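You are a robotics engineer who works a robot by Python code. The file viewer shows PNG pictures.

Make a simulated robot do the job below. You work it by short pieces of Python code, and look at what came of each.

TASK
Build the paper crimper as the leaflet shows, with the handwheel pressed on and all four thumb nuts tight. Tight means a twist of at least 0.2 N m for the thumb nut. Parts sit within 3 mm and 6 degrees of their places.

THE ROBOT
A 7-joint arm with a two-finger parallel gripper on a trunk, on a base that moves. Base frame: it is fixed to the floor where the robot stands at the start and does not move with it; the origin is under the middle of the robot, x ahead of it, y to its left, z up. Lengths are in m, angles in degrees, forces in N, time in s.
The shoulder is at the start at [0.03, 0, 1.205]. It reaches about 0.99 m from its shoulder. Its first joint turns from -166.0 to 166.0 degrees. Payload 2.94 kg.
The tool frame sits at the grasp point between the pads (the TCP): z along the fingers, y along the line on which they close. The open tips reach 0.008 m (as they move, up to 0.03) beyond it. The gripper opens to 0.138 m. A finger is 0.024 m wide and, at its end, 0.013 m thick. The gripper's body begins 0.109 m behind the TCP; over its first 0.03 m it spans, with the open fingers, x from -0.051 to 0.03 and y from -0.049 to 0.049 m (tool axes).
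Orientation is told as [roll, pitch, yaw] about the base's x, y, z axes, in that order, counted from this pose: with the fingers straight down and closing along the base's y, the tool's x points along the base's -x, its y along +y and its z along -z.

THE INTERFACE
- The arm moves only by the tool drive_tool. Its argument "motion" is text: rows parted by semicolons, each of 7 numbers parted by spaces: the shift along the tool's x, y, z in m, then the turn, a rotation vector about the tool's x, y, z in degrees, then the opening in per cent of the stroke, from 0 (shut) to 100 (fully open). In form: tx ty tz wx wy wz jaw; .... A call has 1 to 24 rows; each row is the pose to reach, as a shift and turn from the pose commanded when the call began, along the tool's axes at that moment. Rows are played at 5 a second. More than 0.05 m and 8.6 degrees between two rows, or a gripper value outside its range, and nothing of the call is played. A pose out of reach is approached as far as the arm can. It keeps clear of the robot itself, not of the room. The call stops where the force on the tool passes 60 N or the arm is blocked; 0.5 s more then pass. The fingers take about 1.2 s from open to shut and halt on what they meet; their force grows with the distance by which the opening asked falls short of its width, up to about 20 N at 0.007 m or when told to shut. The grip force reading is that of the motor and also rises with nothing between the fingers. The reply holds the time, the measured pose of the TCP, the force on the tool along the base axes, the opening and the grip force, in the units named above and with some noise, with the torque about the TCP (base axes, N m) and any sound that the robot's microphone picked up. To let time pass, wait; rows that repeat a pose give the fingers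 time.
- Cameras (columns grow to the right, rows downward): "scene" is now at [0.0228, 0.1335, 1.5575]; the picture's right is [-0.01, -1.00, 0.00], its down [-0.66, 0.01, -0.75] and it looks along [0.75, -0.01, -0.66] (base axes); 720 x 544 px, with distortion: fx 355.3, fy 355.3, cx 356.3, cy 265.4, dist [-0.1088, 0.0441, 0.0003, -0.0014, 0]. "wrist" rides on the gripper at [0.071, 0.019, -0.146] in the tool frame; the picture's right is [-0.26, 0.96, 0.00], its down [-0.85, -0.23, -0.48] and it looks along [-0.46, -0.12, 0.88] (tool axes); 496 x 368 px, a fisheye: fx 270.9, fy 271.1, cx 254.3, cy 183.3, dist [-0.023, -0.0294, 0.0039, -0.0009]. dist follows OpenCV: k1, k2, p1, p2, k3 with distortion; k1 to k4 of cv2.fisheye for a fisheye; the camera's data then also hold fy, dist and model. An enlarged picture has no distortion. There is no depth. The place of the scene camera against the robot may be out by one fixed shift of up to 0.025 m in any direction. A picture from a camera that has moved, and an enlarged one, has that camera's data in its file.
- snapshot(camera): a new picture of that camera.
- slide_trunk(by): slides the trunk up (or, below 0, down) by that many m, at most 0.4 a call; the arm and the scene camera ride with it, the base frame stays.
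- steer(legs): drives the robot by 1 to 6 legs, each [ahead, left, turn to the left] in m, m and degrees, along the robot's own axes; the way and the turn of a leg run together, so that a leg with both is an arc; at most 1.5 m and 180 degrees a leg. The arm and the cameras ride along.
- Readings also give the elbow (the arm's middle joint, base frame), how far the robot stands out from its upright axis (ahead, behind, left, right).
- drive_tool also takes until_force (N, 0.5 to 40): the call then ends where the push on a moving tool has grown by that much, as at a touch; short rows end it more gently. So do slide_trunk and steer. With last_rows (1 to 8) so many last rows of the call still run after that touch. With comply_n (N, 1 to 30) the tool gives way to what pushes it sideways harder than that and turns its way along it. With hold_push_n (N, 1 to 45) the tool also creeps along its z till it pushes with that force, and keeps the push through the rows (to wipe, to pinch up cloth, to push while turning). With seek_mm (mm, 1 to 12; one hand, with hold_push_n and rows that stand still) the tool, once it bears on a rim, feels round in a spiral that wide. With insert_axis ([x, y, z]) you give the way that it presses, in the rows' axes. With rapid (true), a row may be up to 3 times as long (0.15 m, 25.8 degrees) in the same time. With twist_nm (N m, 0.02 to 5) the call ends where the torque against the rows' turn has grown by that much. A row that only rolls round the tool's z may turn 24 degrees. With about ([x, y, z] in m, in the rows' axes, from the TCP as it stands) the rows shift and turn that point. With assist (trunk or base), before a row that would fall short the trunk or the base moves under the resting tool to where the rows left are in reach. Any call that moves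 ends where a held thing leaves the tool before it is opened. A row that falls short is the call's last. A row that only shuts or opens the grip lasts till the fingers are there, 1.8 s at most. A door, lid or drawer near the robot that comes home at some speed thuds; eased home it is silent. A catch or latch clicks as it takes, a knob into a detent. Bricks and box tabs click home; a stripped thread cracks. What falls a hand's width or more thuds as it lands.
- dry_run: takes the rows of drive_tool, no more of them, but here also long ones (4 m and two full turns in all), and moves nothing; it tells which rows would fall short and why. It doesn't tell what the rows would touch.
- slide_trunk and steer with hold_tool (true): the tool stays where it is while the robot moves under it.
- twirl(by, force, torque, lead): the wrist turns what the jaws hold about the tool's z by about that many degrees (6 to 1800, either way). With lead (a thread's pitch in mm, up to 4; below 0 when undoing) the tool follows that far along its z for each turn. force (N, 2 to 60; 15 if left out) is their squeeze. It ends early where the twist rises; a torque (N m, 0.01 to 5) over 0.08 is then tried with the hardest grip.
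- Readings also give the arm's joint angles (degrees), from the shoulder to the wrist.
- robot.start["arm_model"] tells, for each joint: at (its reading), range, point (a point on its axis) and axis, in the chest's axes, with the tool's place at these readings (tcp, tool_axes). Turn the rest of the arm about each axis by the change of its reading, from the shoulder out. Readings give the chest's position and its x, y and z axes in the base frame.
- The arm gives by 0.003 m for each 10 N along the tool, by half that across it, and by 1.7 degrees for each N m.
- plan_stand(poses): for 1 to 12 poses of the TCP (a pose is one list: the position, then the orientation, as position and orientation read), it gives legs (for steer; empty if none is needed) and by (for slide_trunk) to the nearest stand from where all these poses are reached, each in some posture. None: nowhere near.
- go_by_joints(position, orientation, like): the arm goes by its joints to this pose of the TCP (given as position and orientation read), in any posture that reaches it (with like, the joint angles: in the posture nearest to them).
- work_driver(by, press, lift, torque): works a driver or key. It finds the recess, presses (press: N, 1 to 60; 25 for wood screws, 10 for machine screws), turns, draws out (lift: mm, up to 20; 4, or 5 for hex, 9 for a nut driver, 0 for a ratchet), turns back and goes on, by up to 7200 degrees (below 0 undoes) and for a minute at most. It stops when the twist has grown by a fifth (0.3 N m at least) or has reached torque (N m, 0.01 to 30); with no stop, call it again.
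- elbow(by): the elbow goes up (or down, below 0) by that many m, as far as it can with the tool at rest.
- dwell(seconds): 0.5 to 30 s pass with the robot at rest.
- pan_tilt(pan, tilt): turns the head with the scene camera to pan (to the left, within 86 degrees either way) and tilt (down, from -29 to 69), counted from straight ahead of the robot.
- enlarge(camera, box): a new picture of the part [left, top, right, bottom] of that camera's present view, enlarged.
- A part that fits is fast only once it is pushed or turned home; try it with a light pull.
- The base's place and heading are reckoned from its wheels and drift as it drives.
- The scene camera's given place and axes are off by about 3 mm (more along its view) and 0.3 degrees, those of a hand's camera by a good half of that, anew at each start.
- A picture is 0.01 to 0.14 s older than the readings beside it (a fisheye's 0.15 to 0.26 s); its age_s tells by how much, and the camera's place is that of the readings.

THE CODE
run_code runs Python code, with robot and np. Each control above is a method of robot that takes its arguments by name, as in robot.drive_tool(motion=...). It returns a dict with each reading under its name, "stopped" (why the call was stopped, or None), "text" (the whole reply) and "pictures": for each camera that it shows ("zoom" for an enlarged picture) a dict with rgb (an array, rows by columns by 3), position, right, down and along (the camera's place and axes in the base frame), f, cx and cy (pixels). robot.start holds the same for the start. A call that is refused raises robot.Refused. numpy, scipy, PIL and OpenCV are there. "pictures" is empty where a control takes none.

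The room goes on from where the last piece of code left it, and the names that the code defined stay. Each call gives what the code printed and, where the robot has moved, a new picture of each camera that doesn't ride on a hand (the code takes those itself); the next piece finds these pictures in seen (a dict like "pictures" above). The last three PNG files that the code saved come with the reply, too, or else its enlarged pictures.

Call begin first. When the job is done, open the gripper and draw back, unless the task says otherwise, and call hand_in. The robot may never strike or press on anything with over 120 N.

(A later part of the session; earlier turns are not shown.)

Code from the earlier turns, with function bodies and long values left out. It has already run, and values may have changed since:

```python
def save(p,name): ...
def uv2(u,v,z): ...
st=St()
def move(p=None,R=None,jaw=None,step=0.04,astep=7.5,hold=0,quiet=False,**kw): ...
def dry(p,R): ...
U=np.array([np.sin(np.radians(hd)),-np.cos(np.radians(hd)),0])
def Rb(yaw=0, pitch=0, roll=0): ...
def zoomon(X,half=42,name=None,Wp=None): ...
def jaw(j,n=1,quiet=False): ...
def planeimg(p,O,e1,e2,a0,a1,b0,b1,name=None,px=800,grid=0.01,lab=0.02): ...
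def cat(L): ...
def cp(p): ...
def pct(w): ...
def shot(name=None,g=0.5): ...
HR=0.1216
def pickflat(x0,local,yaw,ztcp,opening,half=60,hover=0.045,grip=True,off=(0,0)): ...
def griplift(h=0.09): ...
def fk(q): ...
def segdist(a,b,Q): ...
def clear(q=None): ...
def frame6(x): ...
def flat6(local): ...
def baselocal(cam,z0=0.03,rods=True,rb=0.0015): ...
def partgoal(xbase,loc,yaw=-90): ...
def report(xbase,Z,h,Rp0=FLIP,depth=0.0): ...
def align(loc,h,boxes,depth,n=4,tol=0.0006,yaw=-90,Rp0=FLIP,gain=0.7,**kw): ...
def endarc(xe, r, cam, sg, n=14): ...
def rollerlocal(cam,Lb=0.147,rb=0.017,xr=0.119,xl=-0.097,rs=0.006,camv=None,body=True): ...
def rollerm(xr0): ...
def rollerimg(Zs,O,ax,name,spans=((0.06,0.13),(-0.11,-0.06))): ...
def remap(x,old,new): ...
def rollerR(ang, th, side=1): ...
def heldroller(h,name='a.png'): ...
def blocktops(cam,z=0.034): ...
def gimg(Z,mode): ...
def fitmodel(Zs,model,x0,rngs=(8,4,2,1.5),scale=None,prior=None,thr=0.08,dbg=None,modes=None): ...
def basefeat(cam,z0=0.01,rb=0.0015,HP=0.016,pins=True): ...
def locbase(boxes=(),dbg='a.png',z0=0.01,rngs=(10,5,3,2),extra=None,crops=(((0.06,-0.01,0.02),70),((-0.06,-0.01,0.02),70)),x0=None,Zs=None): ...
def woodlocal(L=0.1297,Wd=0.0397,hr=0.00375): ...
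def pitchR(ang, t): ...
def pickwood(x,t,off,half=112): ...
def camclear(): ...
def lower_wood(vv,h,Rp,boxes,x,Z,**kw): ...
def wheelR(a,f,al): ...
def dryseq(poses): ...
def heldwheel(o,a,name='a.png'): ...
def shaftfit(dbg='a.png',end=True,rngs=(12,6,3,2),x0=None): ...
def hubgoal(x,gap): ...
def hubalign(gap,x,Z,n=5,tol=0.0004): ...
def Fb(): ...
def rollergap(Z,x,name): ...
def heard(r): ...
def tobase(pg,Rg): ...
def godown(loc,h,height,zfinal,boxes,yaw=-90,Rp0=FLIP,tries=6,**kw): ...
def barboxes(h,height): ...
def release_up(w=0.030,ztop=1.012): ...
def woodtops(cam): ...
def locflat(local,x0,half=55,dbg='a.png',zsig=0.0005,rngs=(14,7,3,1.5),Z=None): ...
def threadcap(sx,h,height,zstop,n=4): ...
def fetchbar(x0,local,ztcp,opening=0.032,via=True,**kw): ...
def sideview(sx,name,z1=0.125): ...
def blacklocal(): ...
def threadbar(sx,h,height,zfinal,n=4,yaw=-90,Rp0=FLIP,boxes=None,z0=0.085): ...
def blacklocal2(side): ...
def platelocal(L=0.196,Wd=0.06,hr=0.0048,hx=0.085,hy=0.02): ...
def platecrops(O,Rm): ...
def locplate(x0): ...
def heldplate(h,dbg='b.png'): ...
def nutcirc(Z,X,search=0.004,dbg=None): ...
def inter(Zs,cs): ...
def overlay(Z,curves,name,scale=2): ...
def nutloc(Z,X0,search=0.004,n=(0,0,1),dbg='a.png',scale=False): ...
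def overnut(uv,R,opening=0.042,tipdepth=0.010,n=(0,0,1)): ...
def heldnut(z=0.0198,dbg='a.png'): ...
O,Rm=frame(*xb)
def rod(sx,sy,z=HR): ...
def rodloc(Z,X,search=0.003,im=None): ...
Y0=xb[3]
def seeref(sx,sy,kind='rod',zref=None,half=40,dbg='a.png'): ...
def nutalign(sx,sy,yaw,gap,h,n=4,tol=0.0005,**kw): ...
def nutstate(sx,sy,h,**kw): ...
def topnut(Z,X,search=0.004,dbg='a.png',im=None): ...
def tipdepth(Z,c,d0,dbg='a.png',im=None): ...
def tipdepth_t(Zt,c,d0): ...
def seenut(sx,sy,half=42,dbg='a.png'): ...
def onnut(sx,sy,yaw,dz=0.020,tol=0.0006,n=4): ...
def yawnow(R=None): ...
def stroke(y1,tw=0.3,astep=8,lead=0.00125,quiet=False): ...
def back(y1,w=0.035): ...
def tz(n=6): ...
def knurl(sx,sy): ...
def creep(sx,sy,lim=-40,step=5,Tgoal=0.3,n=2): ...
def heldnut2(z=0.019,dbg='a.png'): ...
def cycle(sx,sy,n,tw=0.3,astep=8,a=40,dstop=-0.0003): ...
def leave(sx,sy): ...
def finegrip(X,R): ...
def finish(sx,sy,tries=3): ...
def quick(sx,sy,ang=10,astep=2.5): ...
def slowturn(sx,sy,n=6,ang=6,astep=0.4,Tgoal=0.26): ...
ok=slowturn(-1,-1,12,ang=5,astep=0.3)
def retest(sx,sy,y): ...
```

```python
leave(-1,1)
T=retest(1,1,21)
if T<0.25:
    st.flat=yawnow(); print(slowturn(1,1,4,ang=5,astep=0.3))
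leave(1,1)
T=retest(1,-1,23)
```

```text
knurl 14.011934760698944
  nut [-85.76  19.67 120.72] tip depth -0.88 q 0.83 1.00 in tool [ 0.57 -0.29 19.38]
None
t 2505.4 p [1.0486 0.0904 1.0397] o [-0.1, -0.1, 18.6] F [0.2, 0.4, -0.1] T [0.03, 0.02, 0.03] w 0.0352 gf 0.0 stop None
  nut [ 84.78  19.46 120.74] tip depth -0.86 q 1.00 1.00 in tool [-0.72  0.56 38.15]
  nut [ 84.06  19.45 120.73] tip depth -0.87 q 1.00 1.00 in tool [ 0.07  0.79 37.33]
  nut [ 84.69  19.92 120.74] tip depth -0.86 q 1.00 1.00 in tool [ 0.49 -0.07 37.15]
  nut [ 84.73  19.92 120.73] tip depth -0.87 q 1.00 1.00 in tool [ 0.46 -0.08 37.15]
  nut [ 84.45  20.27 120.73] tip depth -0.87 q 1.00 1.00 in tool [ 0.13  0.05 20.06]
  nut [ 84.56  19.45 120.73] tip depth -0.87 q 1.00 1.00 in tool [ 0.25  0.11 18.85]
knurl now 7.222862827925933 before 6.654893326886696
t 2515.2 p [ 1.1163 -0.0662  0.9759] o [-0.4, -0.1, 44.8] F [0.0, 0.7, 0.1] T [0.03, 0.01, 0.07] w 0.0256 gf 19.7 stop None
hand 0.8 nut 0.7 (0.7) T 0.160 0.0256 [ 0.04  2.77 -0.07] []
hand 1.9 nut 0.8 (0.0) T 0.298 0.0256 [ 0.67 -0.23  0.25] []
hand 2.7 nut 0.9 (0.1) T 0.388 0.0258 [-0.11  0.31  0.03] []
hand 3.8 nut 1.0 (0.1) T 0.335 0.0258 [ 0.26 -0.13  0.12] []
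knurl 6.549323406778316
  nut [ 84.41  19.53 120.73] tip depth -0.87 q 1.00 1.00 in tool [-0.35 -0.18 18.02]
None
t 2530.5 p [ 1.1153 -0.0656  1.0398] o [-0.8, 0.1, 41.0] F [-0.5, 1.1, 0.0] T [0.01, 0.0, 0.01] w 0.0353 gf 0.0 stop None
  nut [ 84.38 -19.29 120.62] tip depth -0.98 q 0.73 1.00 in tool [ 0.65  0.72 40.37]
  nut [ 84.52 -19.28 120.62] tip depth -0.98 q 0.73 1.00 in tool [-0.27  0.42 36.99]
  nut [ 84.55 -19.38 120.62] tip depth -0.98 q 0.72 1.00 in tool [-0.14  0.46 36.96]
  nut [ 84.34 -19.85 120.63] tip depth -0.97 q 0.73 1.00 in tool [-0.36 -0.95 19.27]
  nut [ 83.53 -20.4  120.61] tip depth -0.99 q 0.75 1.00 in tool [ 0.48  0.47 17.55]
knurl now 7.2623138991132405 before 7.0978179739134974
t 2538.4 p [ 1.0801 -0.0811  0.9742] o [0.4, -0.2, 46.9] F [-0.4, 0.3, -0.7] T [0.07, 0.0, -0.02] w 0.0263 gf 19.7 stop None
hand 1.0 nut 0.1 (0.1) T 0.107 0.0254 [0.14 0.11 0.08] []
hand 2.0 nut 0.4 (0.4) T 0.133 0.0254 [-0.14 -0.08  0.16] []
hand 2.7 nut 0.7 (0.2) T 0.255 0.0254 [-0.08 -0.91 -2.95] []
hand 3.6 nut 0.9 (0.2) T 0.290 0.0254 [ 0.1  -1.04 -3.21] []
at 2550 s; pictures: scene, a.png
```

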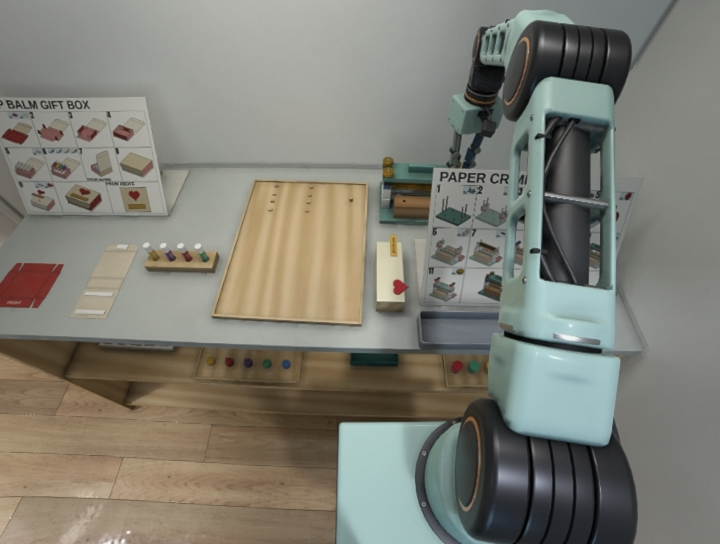

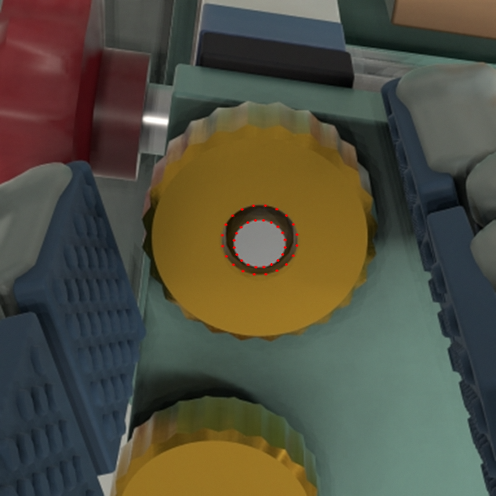

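```python
T=creep(1,-1,lim=yawnow(st.cR)-2,step=1,Tgoal=0.42,n=3)
leave(1,-1)
move(uv2(0.447,0.96,1.07),Rb(0),jaw=pct(0.11),step=0.03,quiet=True); print(camclear())
W=shot(); Z=cp(zoomon(O+Rm@[0.015,0,0.08],105,'a.png'))
move(uv2(0.34,0.95,1.06),Rb(-45),quiet=True); move(uv2(0.22,0.94,1.0),Rb(-90),quiet=True); move(uv2(0.22,0.94,0.92),step=0.02,quiet=True)
W=shot('w.png'); Z=cp(zoomon(O+Rm@[-0.08,0,0.06],70,'b.png'))
```

```text
hand 1.0 nut -0.0 (-0.0) T 0.325 0.0262 [-0.15 -0.76 -2.42] []
hand 2.0 nut -0.1 (-0.0) T 0.308 0.0262 [-0.2  -0.96 -2.59] []
knurl 6.900569078779648
  nut [ 84.62 -20.44 120.62] tip depth -0.98 q 0.73 1.00 in tool [-0.17  0.01 18.99]
None
t 2560.3 p [ 1.0819 -0.0821  1.0399] o [0.4, 0.5, 41.4] F [0.2, -0.7, 0.3] T [0.0, -0.03, 0.03] w 0.0352 gf 0.0 stop None
0.146
at 2567 s; pictures: scene, a.png, w.png, b.png
```

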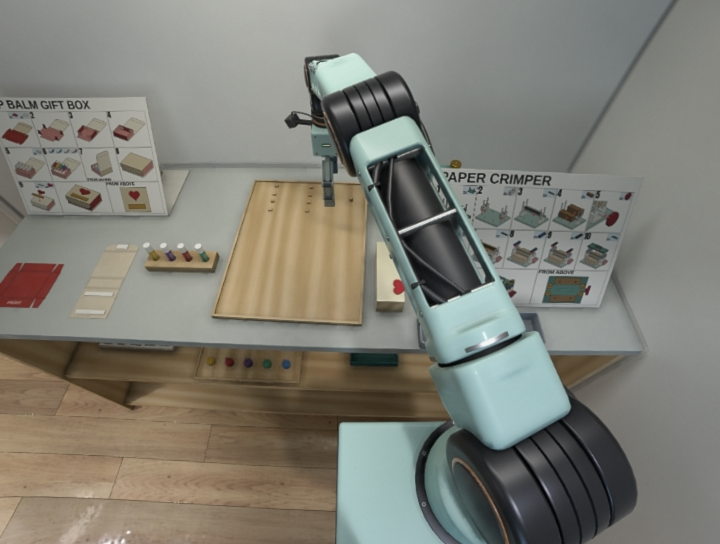

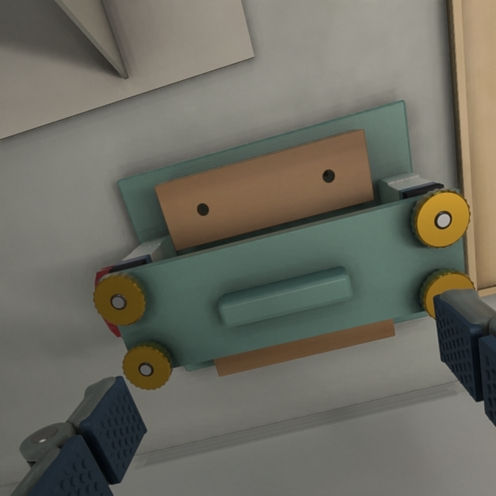

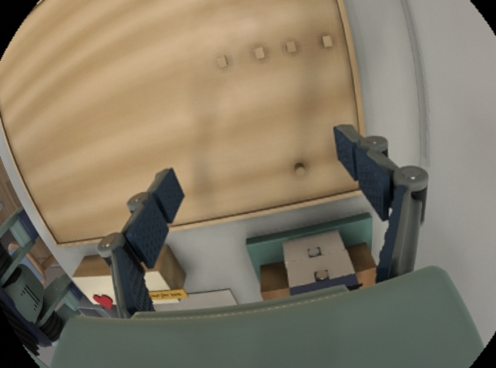

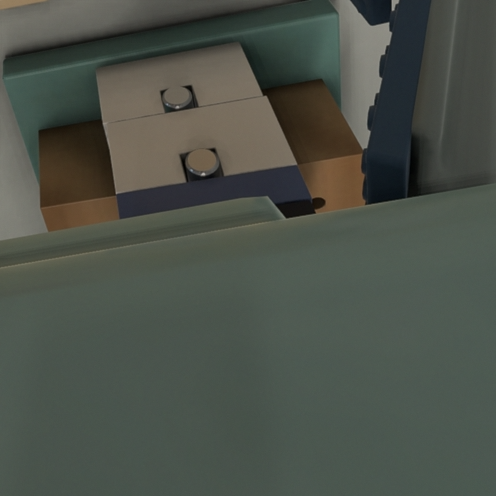

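```python
Rv=Rb(-90,0,30)
if Rv[:,2]@U<0: Rv=Rb(-90,0,-30)
pv=uv2(0.20,0.93,0.93); print(dry(pv,Rv))
move(pv,Rv,step=0.03,quiet=True); print(clear())
W=shot('w.png'); Z=cp(zoomon(O+Rm@[-0.09,0,0.06],75,'b.png'))
planeimg(Z,O+Rm@[-0.0955,0,0],-Rm[:,1],Rm[:,2],-0.075,0.075,-0.015,0.135,'a.png',px=800,grid=0.005,lab=0.02);
```

```text
would fall short: row 1 (row 1: the arm is stretched; short by 0.01 m and 13.0 degrees; no clear posture reaches the last pose from here; it does with the base 0.1 m ahead and 0.0 to the left; it does with the tool turned by [27.0, -8.0, 11.0] degrees about the base axes; with assist the robot looks for a place from which the rows are in reach)
{'upper': np.float64(0.264), 'fore': np.float64(0.244), 'hand': np.float64(0.294), 'cam': np.float64(0.384), 'wrist': array([0.125, 0.933, 1.185]), 'elbow': array([0.28 , 0.617, 1.191])}
at 2569 s; pictures: scene, w.png, b.png, a.png
```

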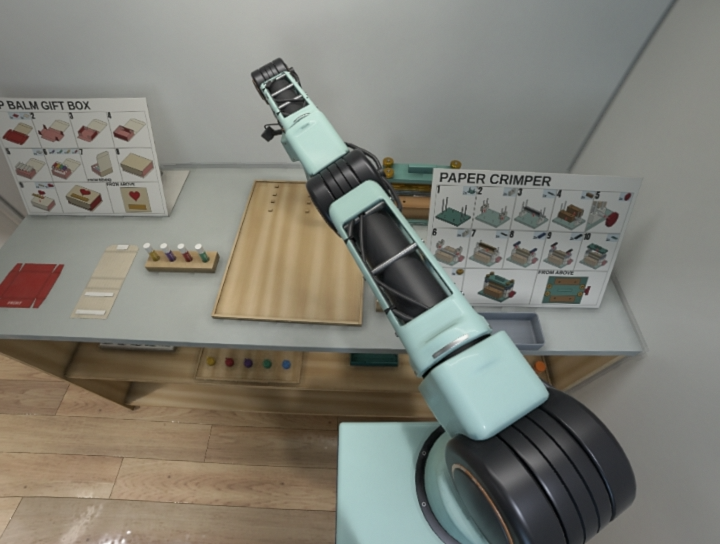

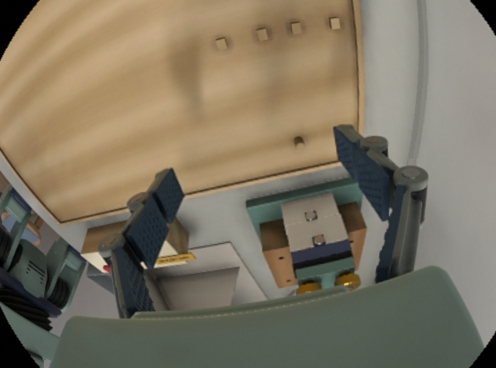

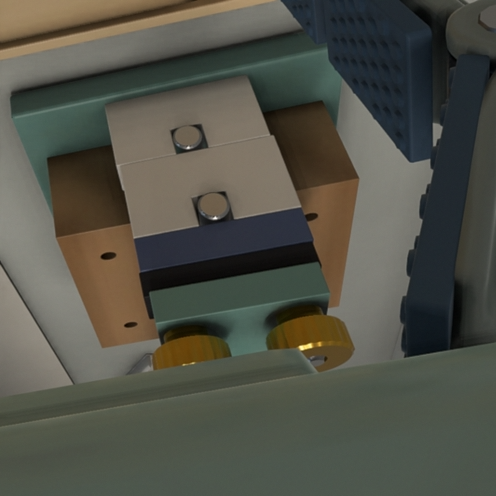

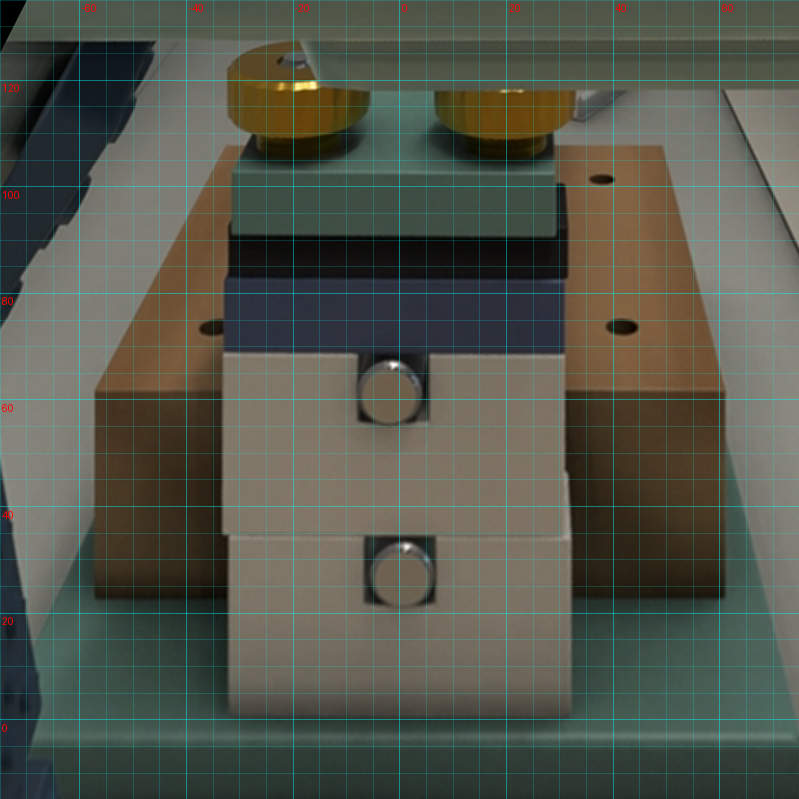

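```python
move(uv2(0.22,0.88,1.0),Rb(-70),step=0.03,quiet=True); move(uv2(0.28,0.90,1.05),Rb(0),jaw=pct(0.06),quiet=True)
move(uv2(0.37,0.95,1.05),Rb(60),quiet=True); print(dry(uv2(0.56,0.96,1.03),Rb(90)))
move(uv2(0.56,0.96,1.03),Rb(90),step=0.03); print(clear(),camclear())
W=shot('w.png'); Z=cp(zoomon(O+Rm@[0.10,0,0.06],60,'b.png'))
planeimg(Z,O+Rm@[0,0,0.0275],Rm[:,0],Rm[:,1],0.07,0.15,-0.04,0.04,'a.png',px=700,grid=0.005,lab=0.01);
```

```text
every row is in reach
t 2578.0 p [ 1.1075 -0.1039  1.0298] o [0.3, -0.1, 115.3] F [-0.1, 0.5, 0.0] T [-0.02, 0.0, 0.01] w 0.0598 gf 0.1 stop None
{'upper': np.float64(0.318), 'fore': np.float64(0.233), 'hand': np.float64(0.159), 'cam': np.float64(0.176), 'wrist': array([0.561, 0.961, 1.301]), 'elbow': array([0.523, 0.614, 1.343])} 0.144
at 2578 s; pictures: scene, w.png, b.png, a.png
```

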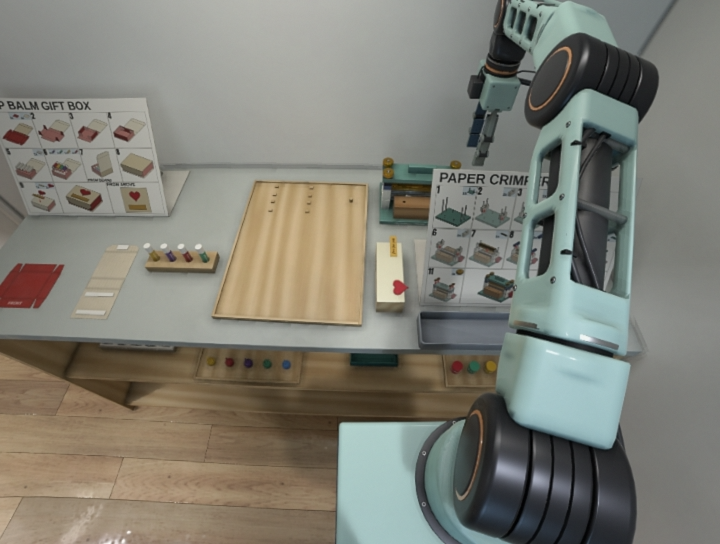

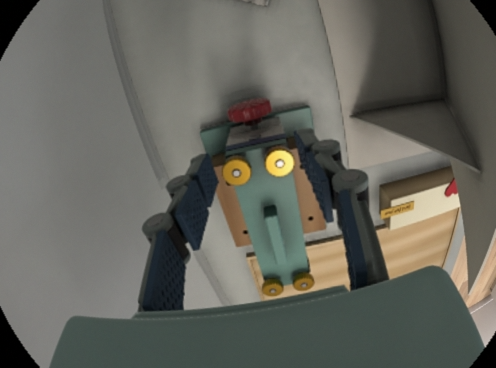

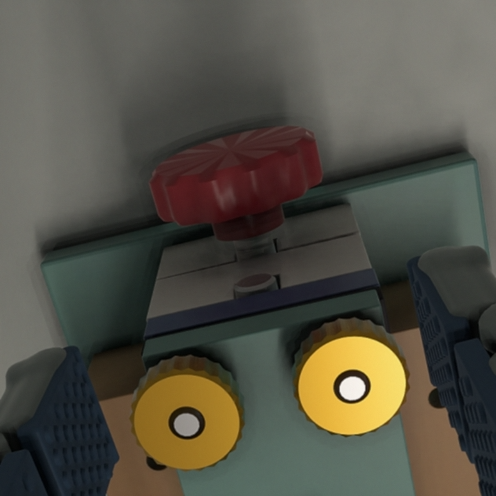

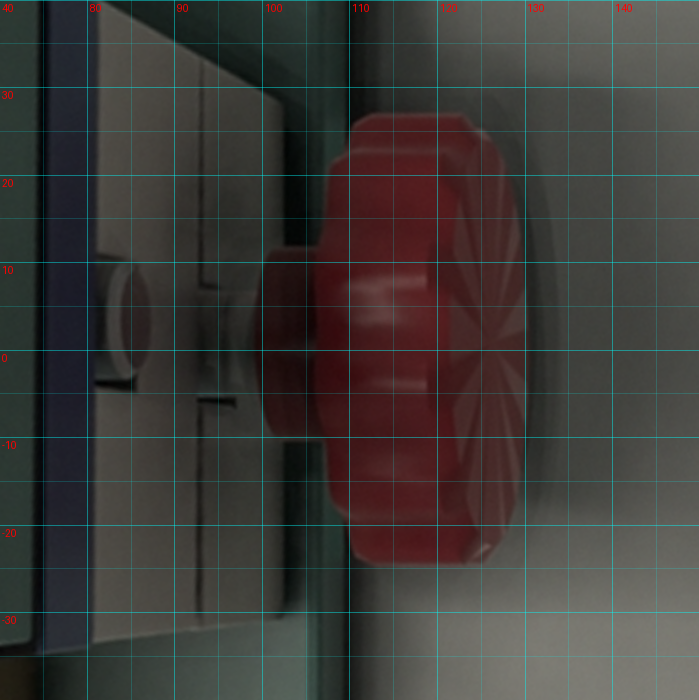

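```python
move(uv2(0.55,0.955,1.06),quiet=True); move(uv2(0.36,0.95,1.06),Rb(30),quiet=True); move(uv2(0.22,0.86,1.08),Rb(0),quiet=True)
print(dry(uv2(0.02,0.60,1.12),Rb(0)))
move(uv2(0.02,0.60,1.12),Rb(0),jaw=100); print(clear())
r=robot.dwell(seconds=2); print(r['gripper_width'],r['mean force'])
p=robot.enlarge(camera='scene',box=[365,140,525,260])['pictures']['zoom']; save(p,'a.png')
p=robot.enlarge(camera='scene',box=[420,165,650,325])['pictures']['zoom']; save(p,'b.png')
```

```text
every row is in reach
t 2584.9 p [0.5535 0.2366 1.1211] o [0.0, -0.4, 24.8] F [0.9, 0.0, -0.4] T [0.04, 0.02, 0.0] w 0.1377 gf 0.1 stop None
{'upper': np.float64(0.51), 'fore': np.float64(0.543), 'hand': np.float64(0.46), 'cam': np.float64(0.555), 'wrist': array([0.019, 0.6  , 1.394]), 'elbow': array([0.295, 0.414, 1.509])}
0.1377 [-0.03, 0.17, 0.03]
at 2587 s; pictures: scene, a.png, b.png
```

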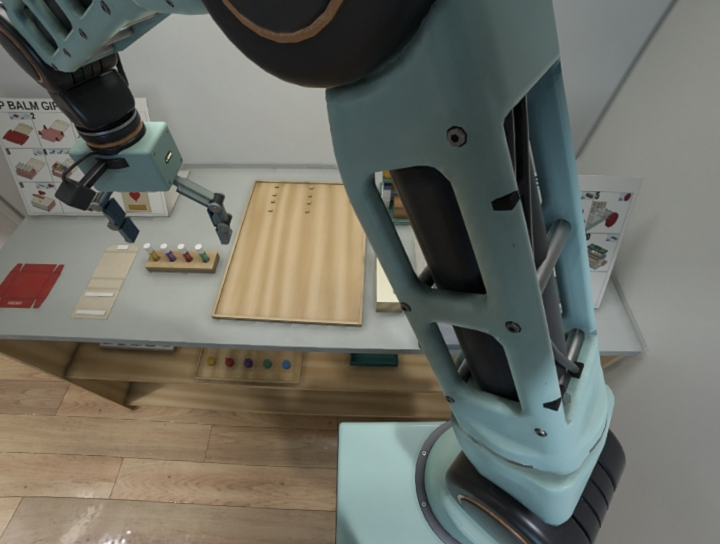

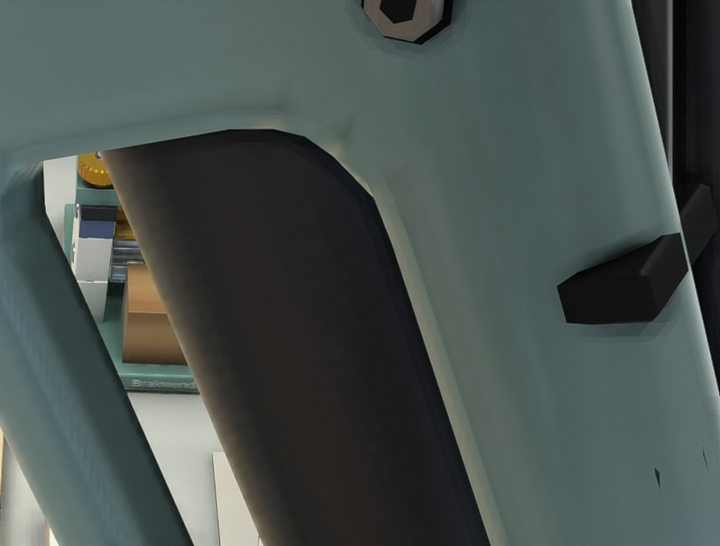

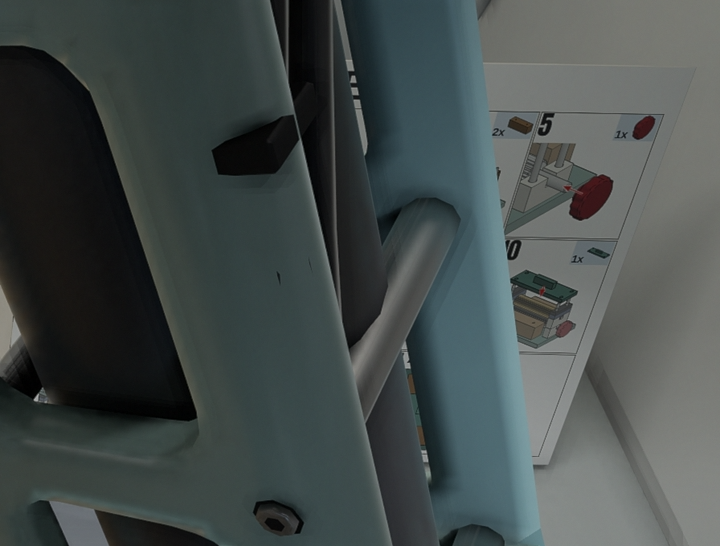

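```python
Rv=pitchR(-45,-20); print(dry(uv2(0.06,0.64,1.06),Rv))
move(uv2(0.06,0.64,1.06),Rv); W=shot('w.png'); Z=cp(zoomon(O+Rm@[0.0,0,0.06],48,'a.png')); print(clear())
```

```text
every row is in reach
t 2588.7 p [0.6068 0.2177 1.0599] o [0.2, -20.1, -20.0] F [-0.2, -0.4, 0.4] T [-0.01, 0.01, -0.01] w 0.1377 gf 0.0 stop None
{'upper': np.float64(0.51), 'fore': np.float64(0.541), 'hand': np.float64(0.398), 'cam': np.float64(0.546), 'wrist': array([-0.006,  0.575,  1.316]), 'elbow': array([0.242, 0.393, 1.487])}
at 2589 s; pictures: scene, w.png, a.png
```

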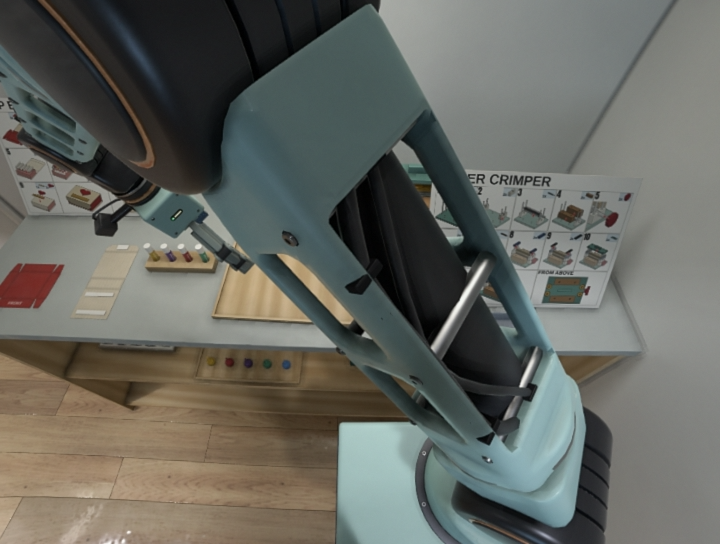

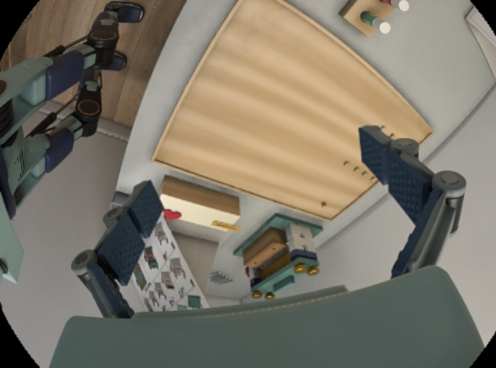

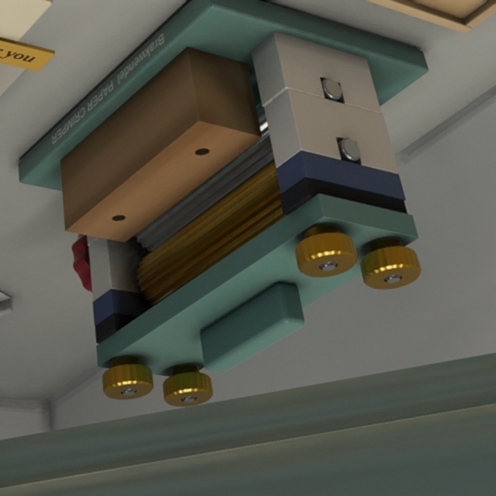

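Request:
hand_in()

```text
Handed in.
```

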